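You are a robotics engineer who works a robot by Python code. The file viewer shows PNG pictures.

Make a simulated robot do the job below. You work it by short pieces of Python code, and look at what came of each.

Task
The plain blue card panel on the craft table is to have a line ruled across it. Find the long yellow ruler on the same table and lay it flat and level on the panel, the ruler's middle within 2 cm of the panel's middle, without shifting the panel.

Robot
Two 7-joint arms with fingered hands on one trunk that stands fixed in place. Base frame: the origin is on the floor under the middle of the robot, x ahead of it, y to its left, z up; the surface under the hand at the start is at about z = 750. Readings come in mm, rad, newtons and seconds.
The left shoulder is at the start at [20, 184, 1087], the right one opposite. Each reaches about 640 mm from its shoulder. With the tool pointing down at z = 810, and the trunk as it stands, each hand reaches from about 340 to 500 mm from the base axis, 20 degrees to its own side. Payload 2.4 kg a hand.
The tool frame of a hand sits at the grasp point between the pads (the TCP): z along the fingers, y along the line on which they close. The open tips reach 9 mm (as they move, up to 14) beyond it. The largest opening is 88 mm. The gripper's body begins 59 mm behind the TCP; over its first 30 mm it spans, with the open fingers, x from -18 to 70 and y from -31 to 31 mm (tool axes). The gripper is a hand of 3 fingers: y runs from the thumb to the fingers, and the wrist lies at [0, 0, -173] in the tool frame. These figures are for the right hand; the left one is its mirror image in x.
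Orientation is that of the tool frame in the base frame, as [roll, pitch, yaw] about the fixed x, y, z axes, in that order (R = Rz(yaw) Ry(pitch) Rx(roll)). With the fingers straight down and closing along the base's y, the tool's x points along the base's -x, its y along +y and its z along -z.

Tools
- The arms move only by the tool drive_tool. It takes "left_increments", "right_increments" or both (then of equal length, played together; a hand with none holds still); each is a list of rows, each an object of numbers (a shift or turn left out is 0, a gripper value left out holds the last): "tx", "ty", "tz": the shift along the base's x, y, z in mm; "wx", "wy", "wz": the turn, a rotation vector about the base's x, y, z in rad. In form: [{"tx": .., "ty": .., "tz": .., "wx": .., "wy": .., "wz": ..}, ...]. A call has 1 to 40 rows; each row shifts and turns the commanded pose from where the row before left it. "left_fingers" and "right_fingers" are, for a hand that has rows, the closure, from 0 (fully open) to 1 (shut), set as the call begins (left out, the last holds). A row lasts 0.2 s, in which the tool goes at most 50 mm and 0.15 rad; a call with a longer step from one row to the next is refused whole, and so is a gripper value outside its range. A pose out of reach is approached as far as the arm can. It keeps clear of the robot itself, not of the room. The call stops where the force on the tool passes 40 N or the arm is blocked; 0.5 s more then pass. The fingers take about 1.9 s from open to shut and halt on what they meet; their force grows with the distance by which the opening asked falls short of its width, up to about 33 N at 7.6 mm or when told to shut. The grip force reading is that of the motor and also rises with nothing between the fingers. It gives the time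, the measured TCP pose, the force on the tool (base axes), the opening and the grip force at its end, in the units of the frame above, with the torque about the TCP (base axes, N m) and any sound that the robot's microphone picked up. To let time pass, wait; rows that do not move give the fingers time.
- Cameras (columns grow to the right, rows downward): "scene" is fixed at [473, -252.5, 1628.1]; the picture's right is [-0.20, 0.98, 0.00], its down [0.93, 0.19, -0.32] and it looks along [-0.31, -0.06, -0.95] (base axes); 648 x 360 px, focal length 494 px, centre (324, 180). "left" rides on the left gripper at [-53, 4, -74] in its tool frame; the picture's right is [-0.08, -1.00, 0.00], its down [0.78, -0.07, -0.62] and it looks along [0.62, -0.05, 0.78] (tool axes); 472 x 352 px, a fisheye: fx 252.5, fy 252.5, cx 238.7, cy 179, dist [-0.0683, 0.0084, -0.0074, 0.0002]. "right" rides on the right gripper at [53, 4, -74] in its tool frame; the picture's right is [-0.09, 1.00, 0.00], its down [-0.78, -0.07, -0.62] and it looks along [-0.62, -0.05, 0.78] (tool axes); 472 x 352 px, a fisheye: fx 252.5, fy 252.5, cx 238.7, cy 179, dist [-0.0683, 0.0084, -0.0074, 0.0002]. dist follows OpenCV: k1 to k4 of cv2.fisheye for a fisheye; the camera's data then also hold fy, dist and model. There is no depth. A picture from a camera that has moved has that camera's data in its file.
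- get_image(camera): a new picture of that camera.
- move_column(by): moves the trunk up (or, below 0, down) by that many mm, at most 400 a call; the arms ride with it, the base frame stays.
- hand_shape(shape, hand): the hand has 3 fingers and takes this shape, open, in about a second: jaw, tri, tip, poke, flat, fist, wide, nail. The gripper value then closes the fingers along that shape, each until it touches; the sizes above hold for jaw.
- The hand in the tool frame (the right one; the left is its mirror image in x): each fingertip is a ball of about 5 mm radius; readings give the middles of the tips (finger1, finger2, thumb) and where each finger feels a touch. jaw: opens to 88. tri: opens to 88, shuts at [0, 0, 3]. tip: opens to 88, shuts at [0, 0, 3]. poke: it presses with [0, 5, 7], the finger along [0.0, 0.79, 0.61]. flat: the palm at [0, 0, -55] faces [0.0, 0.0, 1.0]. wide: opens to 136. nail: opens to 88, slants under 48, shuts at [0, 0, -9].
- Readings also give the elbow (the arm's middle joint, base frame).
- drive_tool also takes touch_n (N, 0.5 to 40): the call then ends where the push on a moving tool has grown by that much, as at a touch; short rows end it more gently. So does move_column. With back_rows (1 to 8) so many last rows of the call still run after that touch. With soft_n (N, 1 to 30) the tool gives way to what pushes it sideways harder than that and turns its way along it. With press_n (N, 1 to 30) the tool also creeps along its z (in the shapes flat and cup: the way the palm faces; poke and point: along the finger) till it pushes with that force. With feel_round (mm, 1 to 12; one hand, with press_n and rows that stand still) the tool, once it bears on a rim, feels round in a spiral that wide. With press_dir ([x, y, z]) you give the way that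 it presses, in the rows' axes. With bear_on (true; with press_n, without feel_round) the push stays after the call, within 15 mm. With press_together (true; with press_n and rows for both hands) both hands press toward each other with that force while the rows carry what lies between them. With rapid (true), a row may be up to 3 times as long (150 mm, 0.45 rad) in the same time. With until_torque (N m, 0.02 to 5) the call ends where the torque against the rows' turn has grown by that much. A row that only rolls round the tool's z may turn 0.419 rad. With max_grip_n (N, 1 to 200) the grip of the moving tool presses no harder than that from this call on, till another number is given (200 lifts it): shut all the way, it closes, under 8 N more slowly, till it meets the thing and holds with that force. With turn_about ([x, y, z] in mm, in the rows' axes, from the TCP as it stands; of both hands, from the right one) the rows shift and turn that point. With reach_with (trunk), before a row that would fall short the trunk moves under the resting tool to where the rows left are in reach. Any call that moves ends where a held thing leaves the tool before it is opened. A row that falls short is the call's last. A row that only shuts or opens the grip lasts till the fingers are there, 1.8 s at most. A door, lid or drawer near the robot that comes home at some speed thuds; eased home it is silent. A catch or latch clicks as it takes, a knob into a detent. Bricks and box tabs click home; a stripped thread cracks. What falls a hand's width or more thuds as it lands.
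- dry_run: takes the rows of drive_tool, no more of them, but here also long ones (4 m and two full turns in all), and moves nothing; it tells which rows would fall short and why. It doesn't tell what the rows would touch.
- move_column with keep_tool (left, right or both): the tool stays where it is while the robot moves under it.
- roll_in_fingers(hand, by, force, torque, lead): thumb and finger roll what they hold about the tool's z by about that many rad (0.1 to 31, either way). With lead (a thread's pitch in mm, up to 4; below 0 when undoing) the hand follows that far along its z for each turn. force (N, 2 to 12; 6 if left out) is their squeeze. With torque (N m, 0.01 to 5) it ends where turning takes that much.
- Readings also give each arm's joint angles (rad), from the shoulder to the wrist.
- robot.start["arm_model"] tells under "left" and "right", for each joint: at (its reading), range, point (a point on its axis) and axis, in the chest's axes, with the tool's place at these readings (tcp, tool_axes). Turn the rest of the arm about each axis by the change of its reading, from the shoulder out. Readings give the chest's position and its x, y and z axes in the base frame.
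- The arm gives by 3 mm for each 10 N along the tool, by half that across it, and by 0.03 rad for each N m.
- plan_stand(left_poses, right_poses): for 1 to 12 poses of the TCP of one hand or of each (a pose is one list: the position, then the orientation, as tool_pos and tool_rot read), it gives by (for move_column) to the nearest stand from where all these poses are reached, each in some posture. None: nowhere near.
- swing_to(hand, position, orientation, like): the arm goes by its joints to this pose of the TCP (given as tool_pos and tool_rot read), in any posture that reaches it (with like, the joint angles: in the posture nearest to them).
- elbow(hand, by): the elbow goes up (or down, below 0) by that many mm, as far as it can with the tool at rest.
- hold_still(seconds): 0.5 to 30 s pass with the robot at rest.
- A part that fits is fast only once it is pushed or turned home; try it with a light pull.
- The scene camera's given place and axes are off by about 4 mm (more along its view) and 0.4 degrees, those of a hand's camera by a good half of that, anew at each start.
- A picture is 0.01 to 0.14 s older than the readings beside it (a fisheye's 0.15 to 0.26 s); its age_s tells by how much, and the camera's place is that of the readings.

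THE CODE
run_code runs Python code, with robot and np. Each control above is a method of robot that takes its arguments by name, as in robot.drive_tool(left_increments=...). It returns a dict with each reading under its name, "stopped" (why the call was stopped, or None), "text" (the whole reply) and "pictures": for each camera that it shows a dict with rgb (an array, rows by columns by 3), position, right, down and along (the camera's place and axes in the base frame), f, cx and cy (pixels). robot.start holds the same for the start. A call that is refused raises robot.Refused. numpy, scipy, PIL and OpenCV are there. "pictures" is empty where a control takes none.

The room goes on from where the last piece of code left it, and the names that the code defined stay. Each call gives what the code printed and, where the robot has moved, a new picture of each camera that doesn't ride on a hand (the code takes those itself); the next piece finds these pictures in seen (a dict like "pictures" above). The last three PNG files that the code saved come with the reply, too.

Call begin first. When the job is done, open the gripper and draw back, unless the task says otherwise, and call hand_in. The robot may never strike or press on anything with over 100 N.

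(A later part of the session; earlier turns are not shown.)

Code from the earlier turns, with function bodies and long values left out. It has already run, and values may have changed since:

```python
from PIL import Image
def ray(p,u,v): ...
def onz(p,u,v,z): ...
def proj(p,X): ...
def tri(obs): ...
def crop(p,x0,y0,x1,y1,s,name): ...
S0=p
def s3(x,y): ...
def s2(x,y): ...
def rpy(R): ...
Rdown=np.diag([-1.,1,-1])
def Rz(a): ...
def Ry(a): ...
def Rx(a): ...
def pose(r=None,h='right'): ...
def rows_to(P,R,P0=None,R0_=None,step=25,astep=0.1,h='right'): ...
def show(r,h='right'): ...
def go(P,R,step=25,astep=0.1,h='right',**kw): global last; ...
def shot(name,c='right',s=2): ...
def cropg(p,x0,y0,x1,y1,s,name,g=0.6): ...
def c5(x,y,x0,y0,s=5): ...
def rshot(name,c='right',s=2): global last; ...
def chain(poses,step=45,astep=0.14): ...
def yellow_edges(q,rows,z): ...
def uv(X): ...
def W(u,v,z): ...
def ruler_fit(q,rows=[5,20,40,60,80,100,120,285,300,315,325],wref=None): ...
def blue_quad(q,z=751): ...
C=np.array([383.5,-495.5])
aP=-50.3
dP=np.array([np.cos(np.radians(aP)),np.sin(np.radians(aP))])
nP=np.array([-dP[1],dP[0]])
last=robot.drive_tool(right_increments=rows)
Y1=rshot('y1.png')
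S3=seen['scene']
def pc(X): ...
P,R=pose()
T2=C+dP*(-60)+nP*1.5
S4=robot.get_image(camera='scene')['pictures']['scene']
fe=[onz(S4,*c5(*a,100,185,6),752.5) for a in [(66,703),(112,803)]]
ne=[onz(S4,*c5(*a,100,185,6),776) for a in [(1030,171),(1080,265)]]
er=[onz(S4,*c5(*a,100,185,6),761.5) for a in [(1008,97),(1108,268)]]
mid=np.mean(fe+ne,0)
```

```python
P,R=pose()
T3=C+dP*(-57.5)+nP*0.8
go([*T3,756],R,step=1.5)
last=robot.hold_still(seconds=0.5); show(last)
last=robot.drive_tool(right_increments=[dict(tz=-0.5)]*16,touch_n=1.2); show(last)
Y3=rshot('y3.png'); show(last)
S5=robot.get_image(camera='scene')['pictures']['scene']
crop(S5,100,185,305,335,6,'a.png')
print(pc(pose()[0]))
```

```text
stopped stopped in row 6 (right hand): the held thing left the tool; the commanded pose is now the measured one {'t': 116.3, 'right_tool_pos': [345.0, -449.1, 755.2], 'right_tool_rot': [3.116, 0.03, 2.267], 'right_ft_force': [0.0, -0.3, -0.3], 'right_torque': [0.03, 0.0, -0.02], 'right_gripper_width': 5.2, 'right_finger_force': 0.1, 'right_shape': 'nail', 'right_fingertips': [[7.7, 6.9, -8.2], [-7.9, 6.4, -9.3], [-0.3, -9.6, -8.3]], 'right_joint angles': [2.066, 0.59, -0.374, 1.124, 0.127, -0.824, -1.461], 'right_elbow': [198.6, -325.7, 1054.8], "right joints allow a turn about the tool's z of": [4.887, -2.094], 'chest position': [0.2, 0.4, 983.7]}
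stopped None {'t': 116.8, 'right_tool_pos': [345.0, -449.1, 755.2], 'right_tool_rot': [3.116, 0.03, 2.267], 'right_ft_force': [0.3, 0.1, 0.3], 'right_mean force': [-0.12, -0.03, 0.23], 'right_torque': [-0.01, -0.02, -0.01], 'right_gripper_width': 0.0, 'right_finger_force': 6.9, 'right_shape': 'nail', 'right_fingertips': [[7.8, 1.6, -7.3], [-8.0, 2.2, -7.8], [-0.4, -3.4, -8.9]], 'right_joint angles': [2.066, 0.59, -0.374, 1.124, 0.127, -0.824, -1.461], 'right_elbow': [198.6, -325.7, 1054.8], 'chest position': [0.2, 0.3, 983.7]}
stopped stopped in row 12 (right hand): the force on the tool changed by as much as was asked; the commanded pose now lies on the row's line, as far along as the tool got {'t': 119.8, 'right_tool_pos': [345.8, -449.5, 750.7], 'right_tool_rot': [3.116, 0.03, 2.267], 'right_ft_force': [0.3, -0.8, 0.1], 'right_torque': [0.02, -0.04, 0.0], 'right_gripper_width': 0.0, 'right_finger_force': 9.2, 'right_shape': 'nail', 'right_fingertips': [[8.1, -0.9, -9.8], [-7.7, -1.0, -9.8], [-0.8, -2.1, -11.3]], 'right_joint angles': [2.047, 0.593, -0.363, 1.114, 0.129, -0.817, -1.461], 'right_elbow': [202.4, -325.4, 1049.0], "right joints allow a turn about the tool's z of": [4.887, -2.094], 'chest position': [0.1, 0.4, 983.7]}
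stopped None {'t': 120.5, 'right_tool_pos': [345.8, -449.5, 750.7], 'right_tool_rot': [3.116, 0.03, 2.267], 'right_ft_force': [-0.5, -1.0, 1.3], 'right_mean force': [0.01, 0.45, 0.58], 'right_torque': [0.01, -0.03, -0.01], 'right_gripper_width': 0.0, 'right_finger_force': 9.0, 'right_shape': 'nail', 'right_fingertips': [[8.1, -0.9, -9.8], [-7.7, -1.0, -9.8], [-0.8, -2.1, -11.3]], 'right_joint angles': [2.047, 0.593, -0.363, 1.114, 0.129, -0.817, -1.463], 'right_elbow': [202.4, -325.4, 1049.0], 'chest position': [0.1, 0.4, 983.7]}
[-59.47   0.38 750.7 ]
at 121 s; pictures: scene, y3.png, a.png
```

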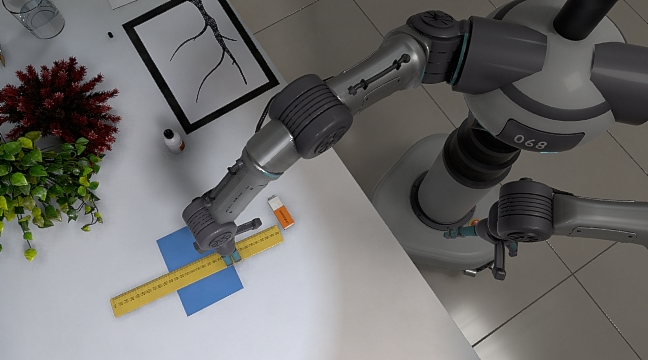

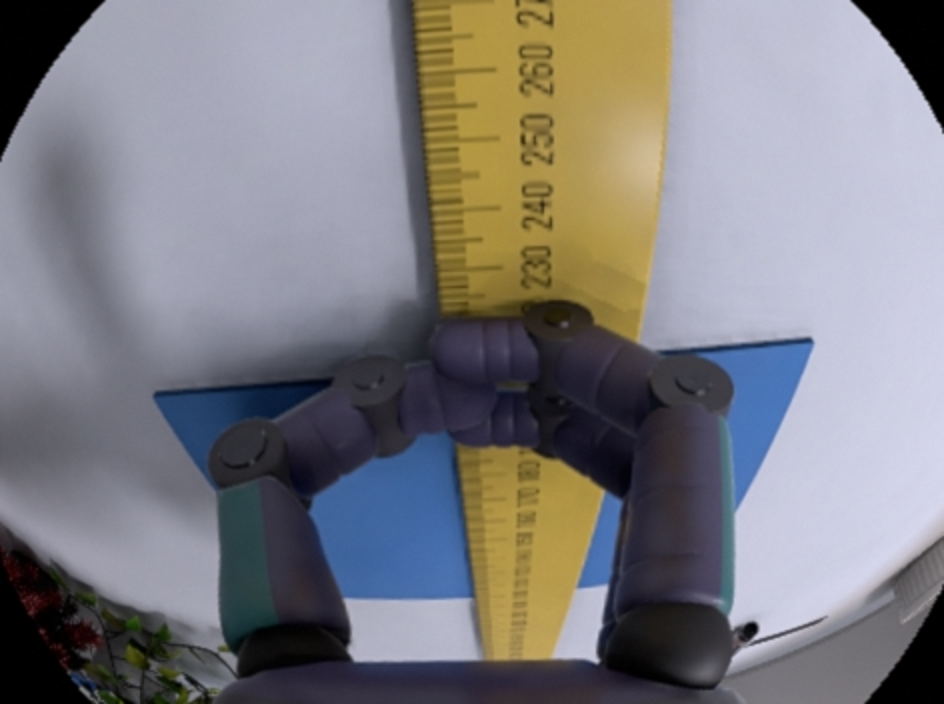

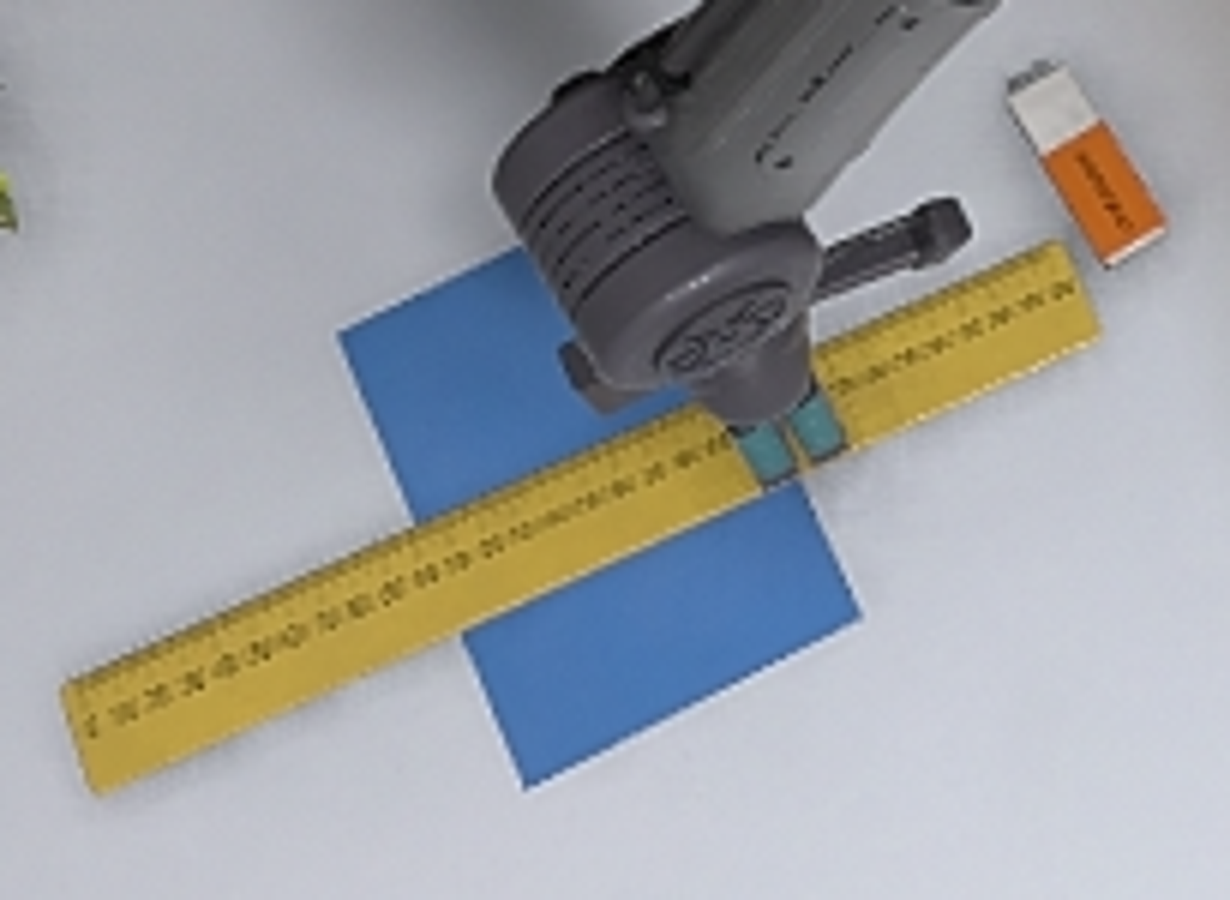

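```python
last=robot.drive_tool(right_increments=[dict(tz=3)]*3+[dict(tz=8)]*5); show(last)
last=robot.hand_shape(shape='jaw',hand='right')
go([300,-392,850],Rz(aP)@Rdown,step=15,right_fingers=0.0)
Z1=rshot('z1.png')
go([215,-330,880],Rz(-45)@Rdown,step=20)
Z2=rshot('z2.png')
S6=robot.get_image(camera='scene')['pictures']['scene']
crop(S6,100,185,305,335,6,'a.png')
```

```text
stopped None {'t': 125.0, 'right_tool_pos': [345.1, -449.0, 798.1], 'right_tool_rot': [3.116, 0.03, 2.267], 'right_ft_force': [-0.2, 1.1, 0.4], 'right_torque': [0.0, 0.01, 0.02], 'right_gripper_width': 0.0, 'right_finger_force': 8.5, 'right_shape': 'nail', 'right_fingertips': [[8.1, -0.9, -9.8], [-7.7, -1.0, -9.8], [-0.8, -2.1, -11.3]], 'right_joint angles': [2.204, 0.559, -0.436, 1.155, 0.096, -0.909, -1.443], 'right_elbow': [192.5, -319.0, 1081.4], "right joints allow a turn about the tool's z of": [4.887, -2.094], 'chest position': [0.2, 0.4, 983.7]}
stopped None {'t': 127.6, 'right_tool_pos': [299.6, -391.4, 850.9], 'right_tool_rot': [3.14, 0.004, 2.263], 'right_ft_force': [0.2, -0.4, 0.3], 'right_torque': [0.03, 0.06, -0.01], 'right_gripper_width': 88.1, 'right_finger_force': 0.1, 'right_shape': 'jaw', 'right_fingertips': [[7.1, 49.0, 3.6], [-8.0, 48.2, 3.1], [-0.2, -50.0, 3.1]], 'right_joint angles': [2.562, 0.346, -0.557, 1.656, 0.065, -0.82, -1.382], 'right_elbow': [161.5, -281.5, 1154.8], "right joints allow a turn about the tool's z of": [5.061, -2.443], 'chest position': [0.2, 0.3, 983.7]}
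stopped None {'t': 130.0, 'right_tool_pos': [214.3, -331.4, 881.7], 'right_tool_rot': [-3.134, -0.002, 2.351], 'right_ft_force': [0.3, 0.6, 0.4], 'right_torque': [-0.04, 0.0, 0.01], 'right_gripper_width': 88.1, 'right_finger_force': 0.1, 'right_shape': 'jaw', 'right_fingertips': [[7.1, 49.0, 3.6], [-8.0, 48.2, 3.1], [-0.2, -50.0, 3.1]], 'right_joint angles': [2.934, 0.143, -0.63, 2.204, 0.002, -0.691, -1.424], 'right_elbow': [90.3, -233.5, 1209.6], "right joints allow a turn about the tool's z of": [4.712, -1.571], 'chest position': [0.1, 0.4, 983.7]}
at 131 s; pictures: scene, z1.png, z2.png, a.png
```

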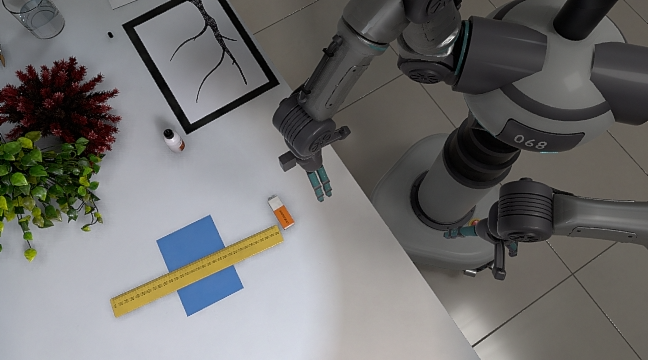

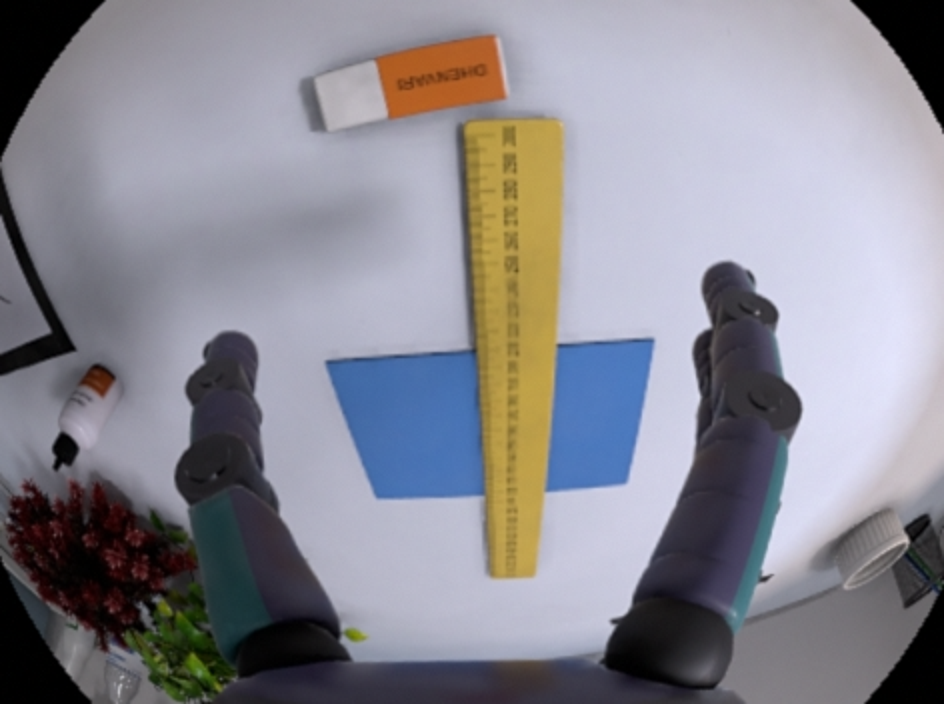

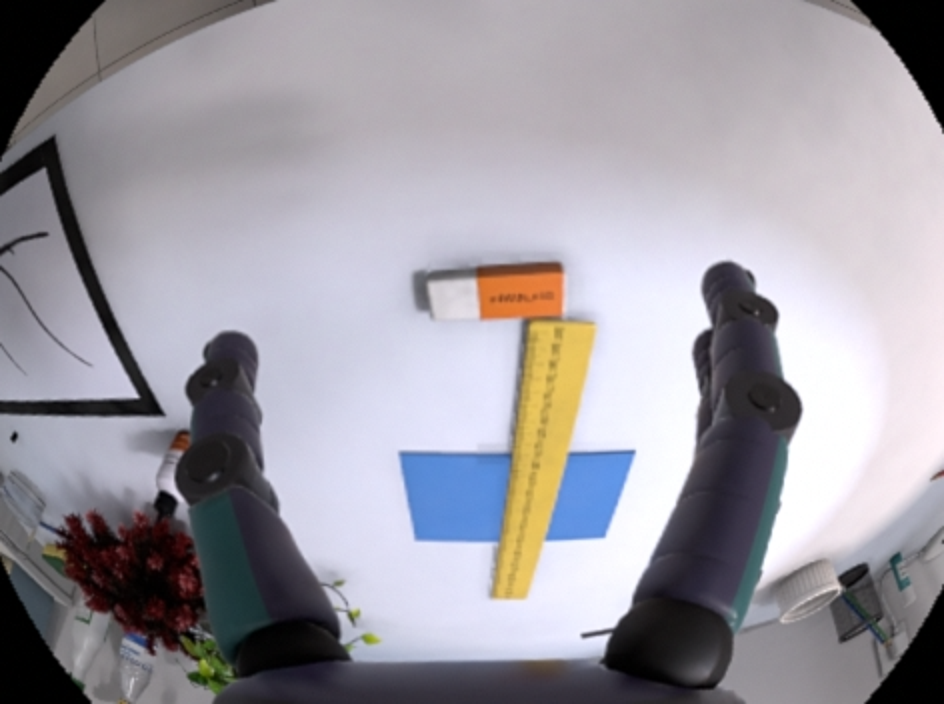

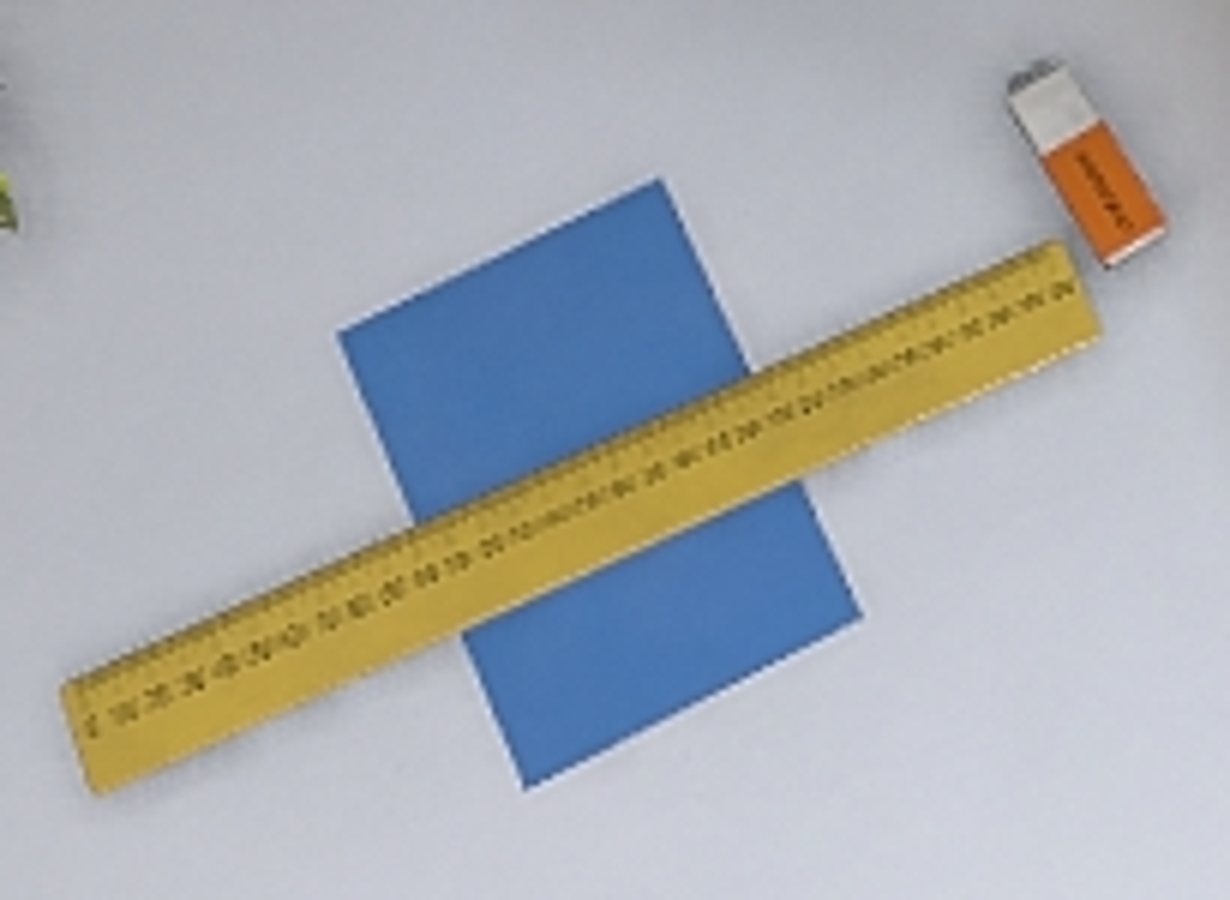

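```python
rs=[(60,686),(97,798),(1060,237),(1102,336)]
ps=[(338,332),(662,177),(863,617),(524,792)]
rc=np.mean([onz(S6,*c5(*a,100,185,6),754) for a in rs],0); pcn=np.mean([onz(S6,*c5(*a,100,185,6),751) for a in ps],0)
print('scene offset',pc(rc)-pc(pcn),np.linalg.norm((rc-pcn)[:2]))
rz=[(490,577),(536,577),(465,121),(564,119)]; pz=[(326,361),(654,339),(627,484),(376,498)]
rc=np.mean([onz(Z1,*s2(*a),754) for a in rz],0); pcn=np.mean([onz(Z1,*s2(*a),751) for a in pz],0)
print('hand offset',pc(rc)-pc(pcn),np.linalg.norm((rc-pcn)[:2]))
for a,b,c in zip(rs,rz,[(493,599),(526,599),(528,321),(596,322)]):
    print('corner',tri([(S6,*c5(*a,100,185,6)),(Z1,*s2(*b)),(Z2,*s2(*c))])[0])
print('panel now',blue_quad(S6),'start',blue_quad(S0))
dif=np.abs(S6['rgb'].astype(int)-S0['rgb'].astype(int)).max(2)
Image.fromarray(np.clip(dif*4,0,255).astype(np.uint8)).resize((1296,720)).save('d.png')
```

```text
scene offset [4.7  9.66 3.  ] 10.743290968911396
hand offset [ 3.63 10.06  3.  ] 10.691845052674566
corner [ 473.86 -626.35  756.24]
corner [ 500.52 -606.36  756.7 ]
corner [ 285.25 -379.01  756.61]
corner [ 311.92 -359.04  754.86]
panel now ((381.4518737792969, -497.70159912109375), (148.9899444580078, 105.8682861328125), 38.97850036621094) start ((381.51239013671875, -497.70562744140625), (148.89630126953125, 105.91602325439453), 39.012054443359375)
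at 131 s; pictures: d.png
```

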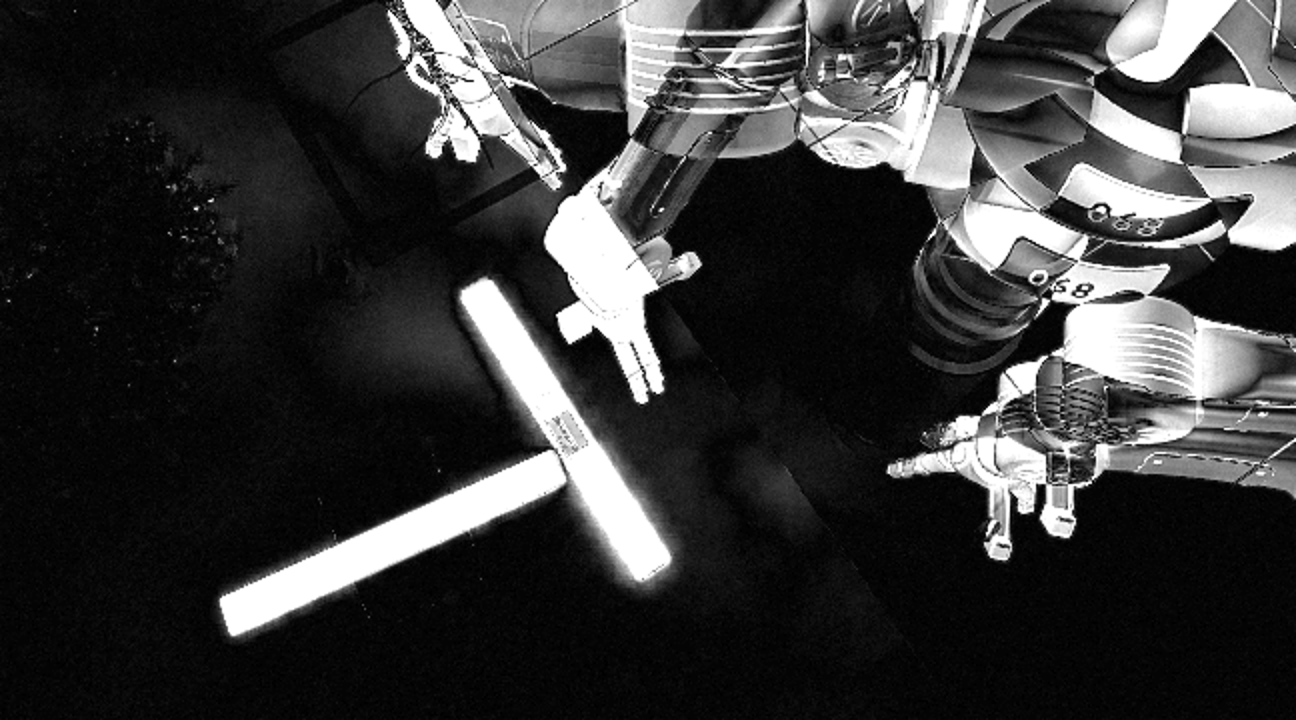

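Request:
hand_in()

```text
Handed in.
```

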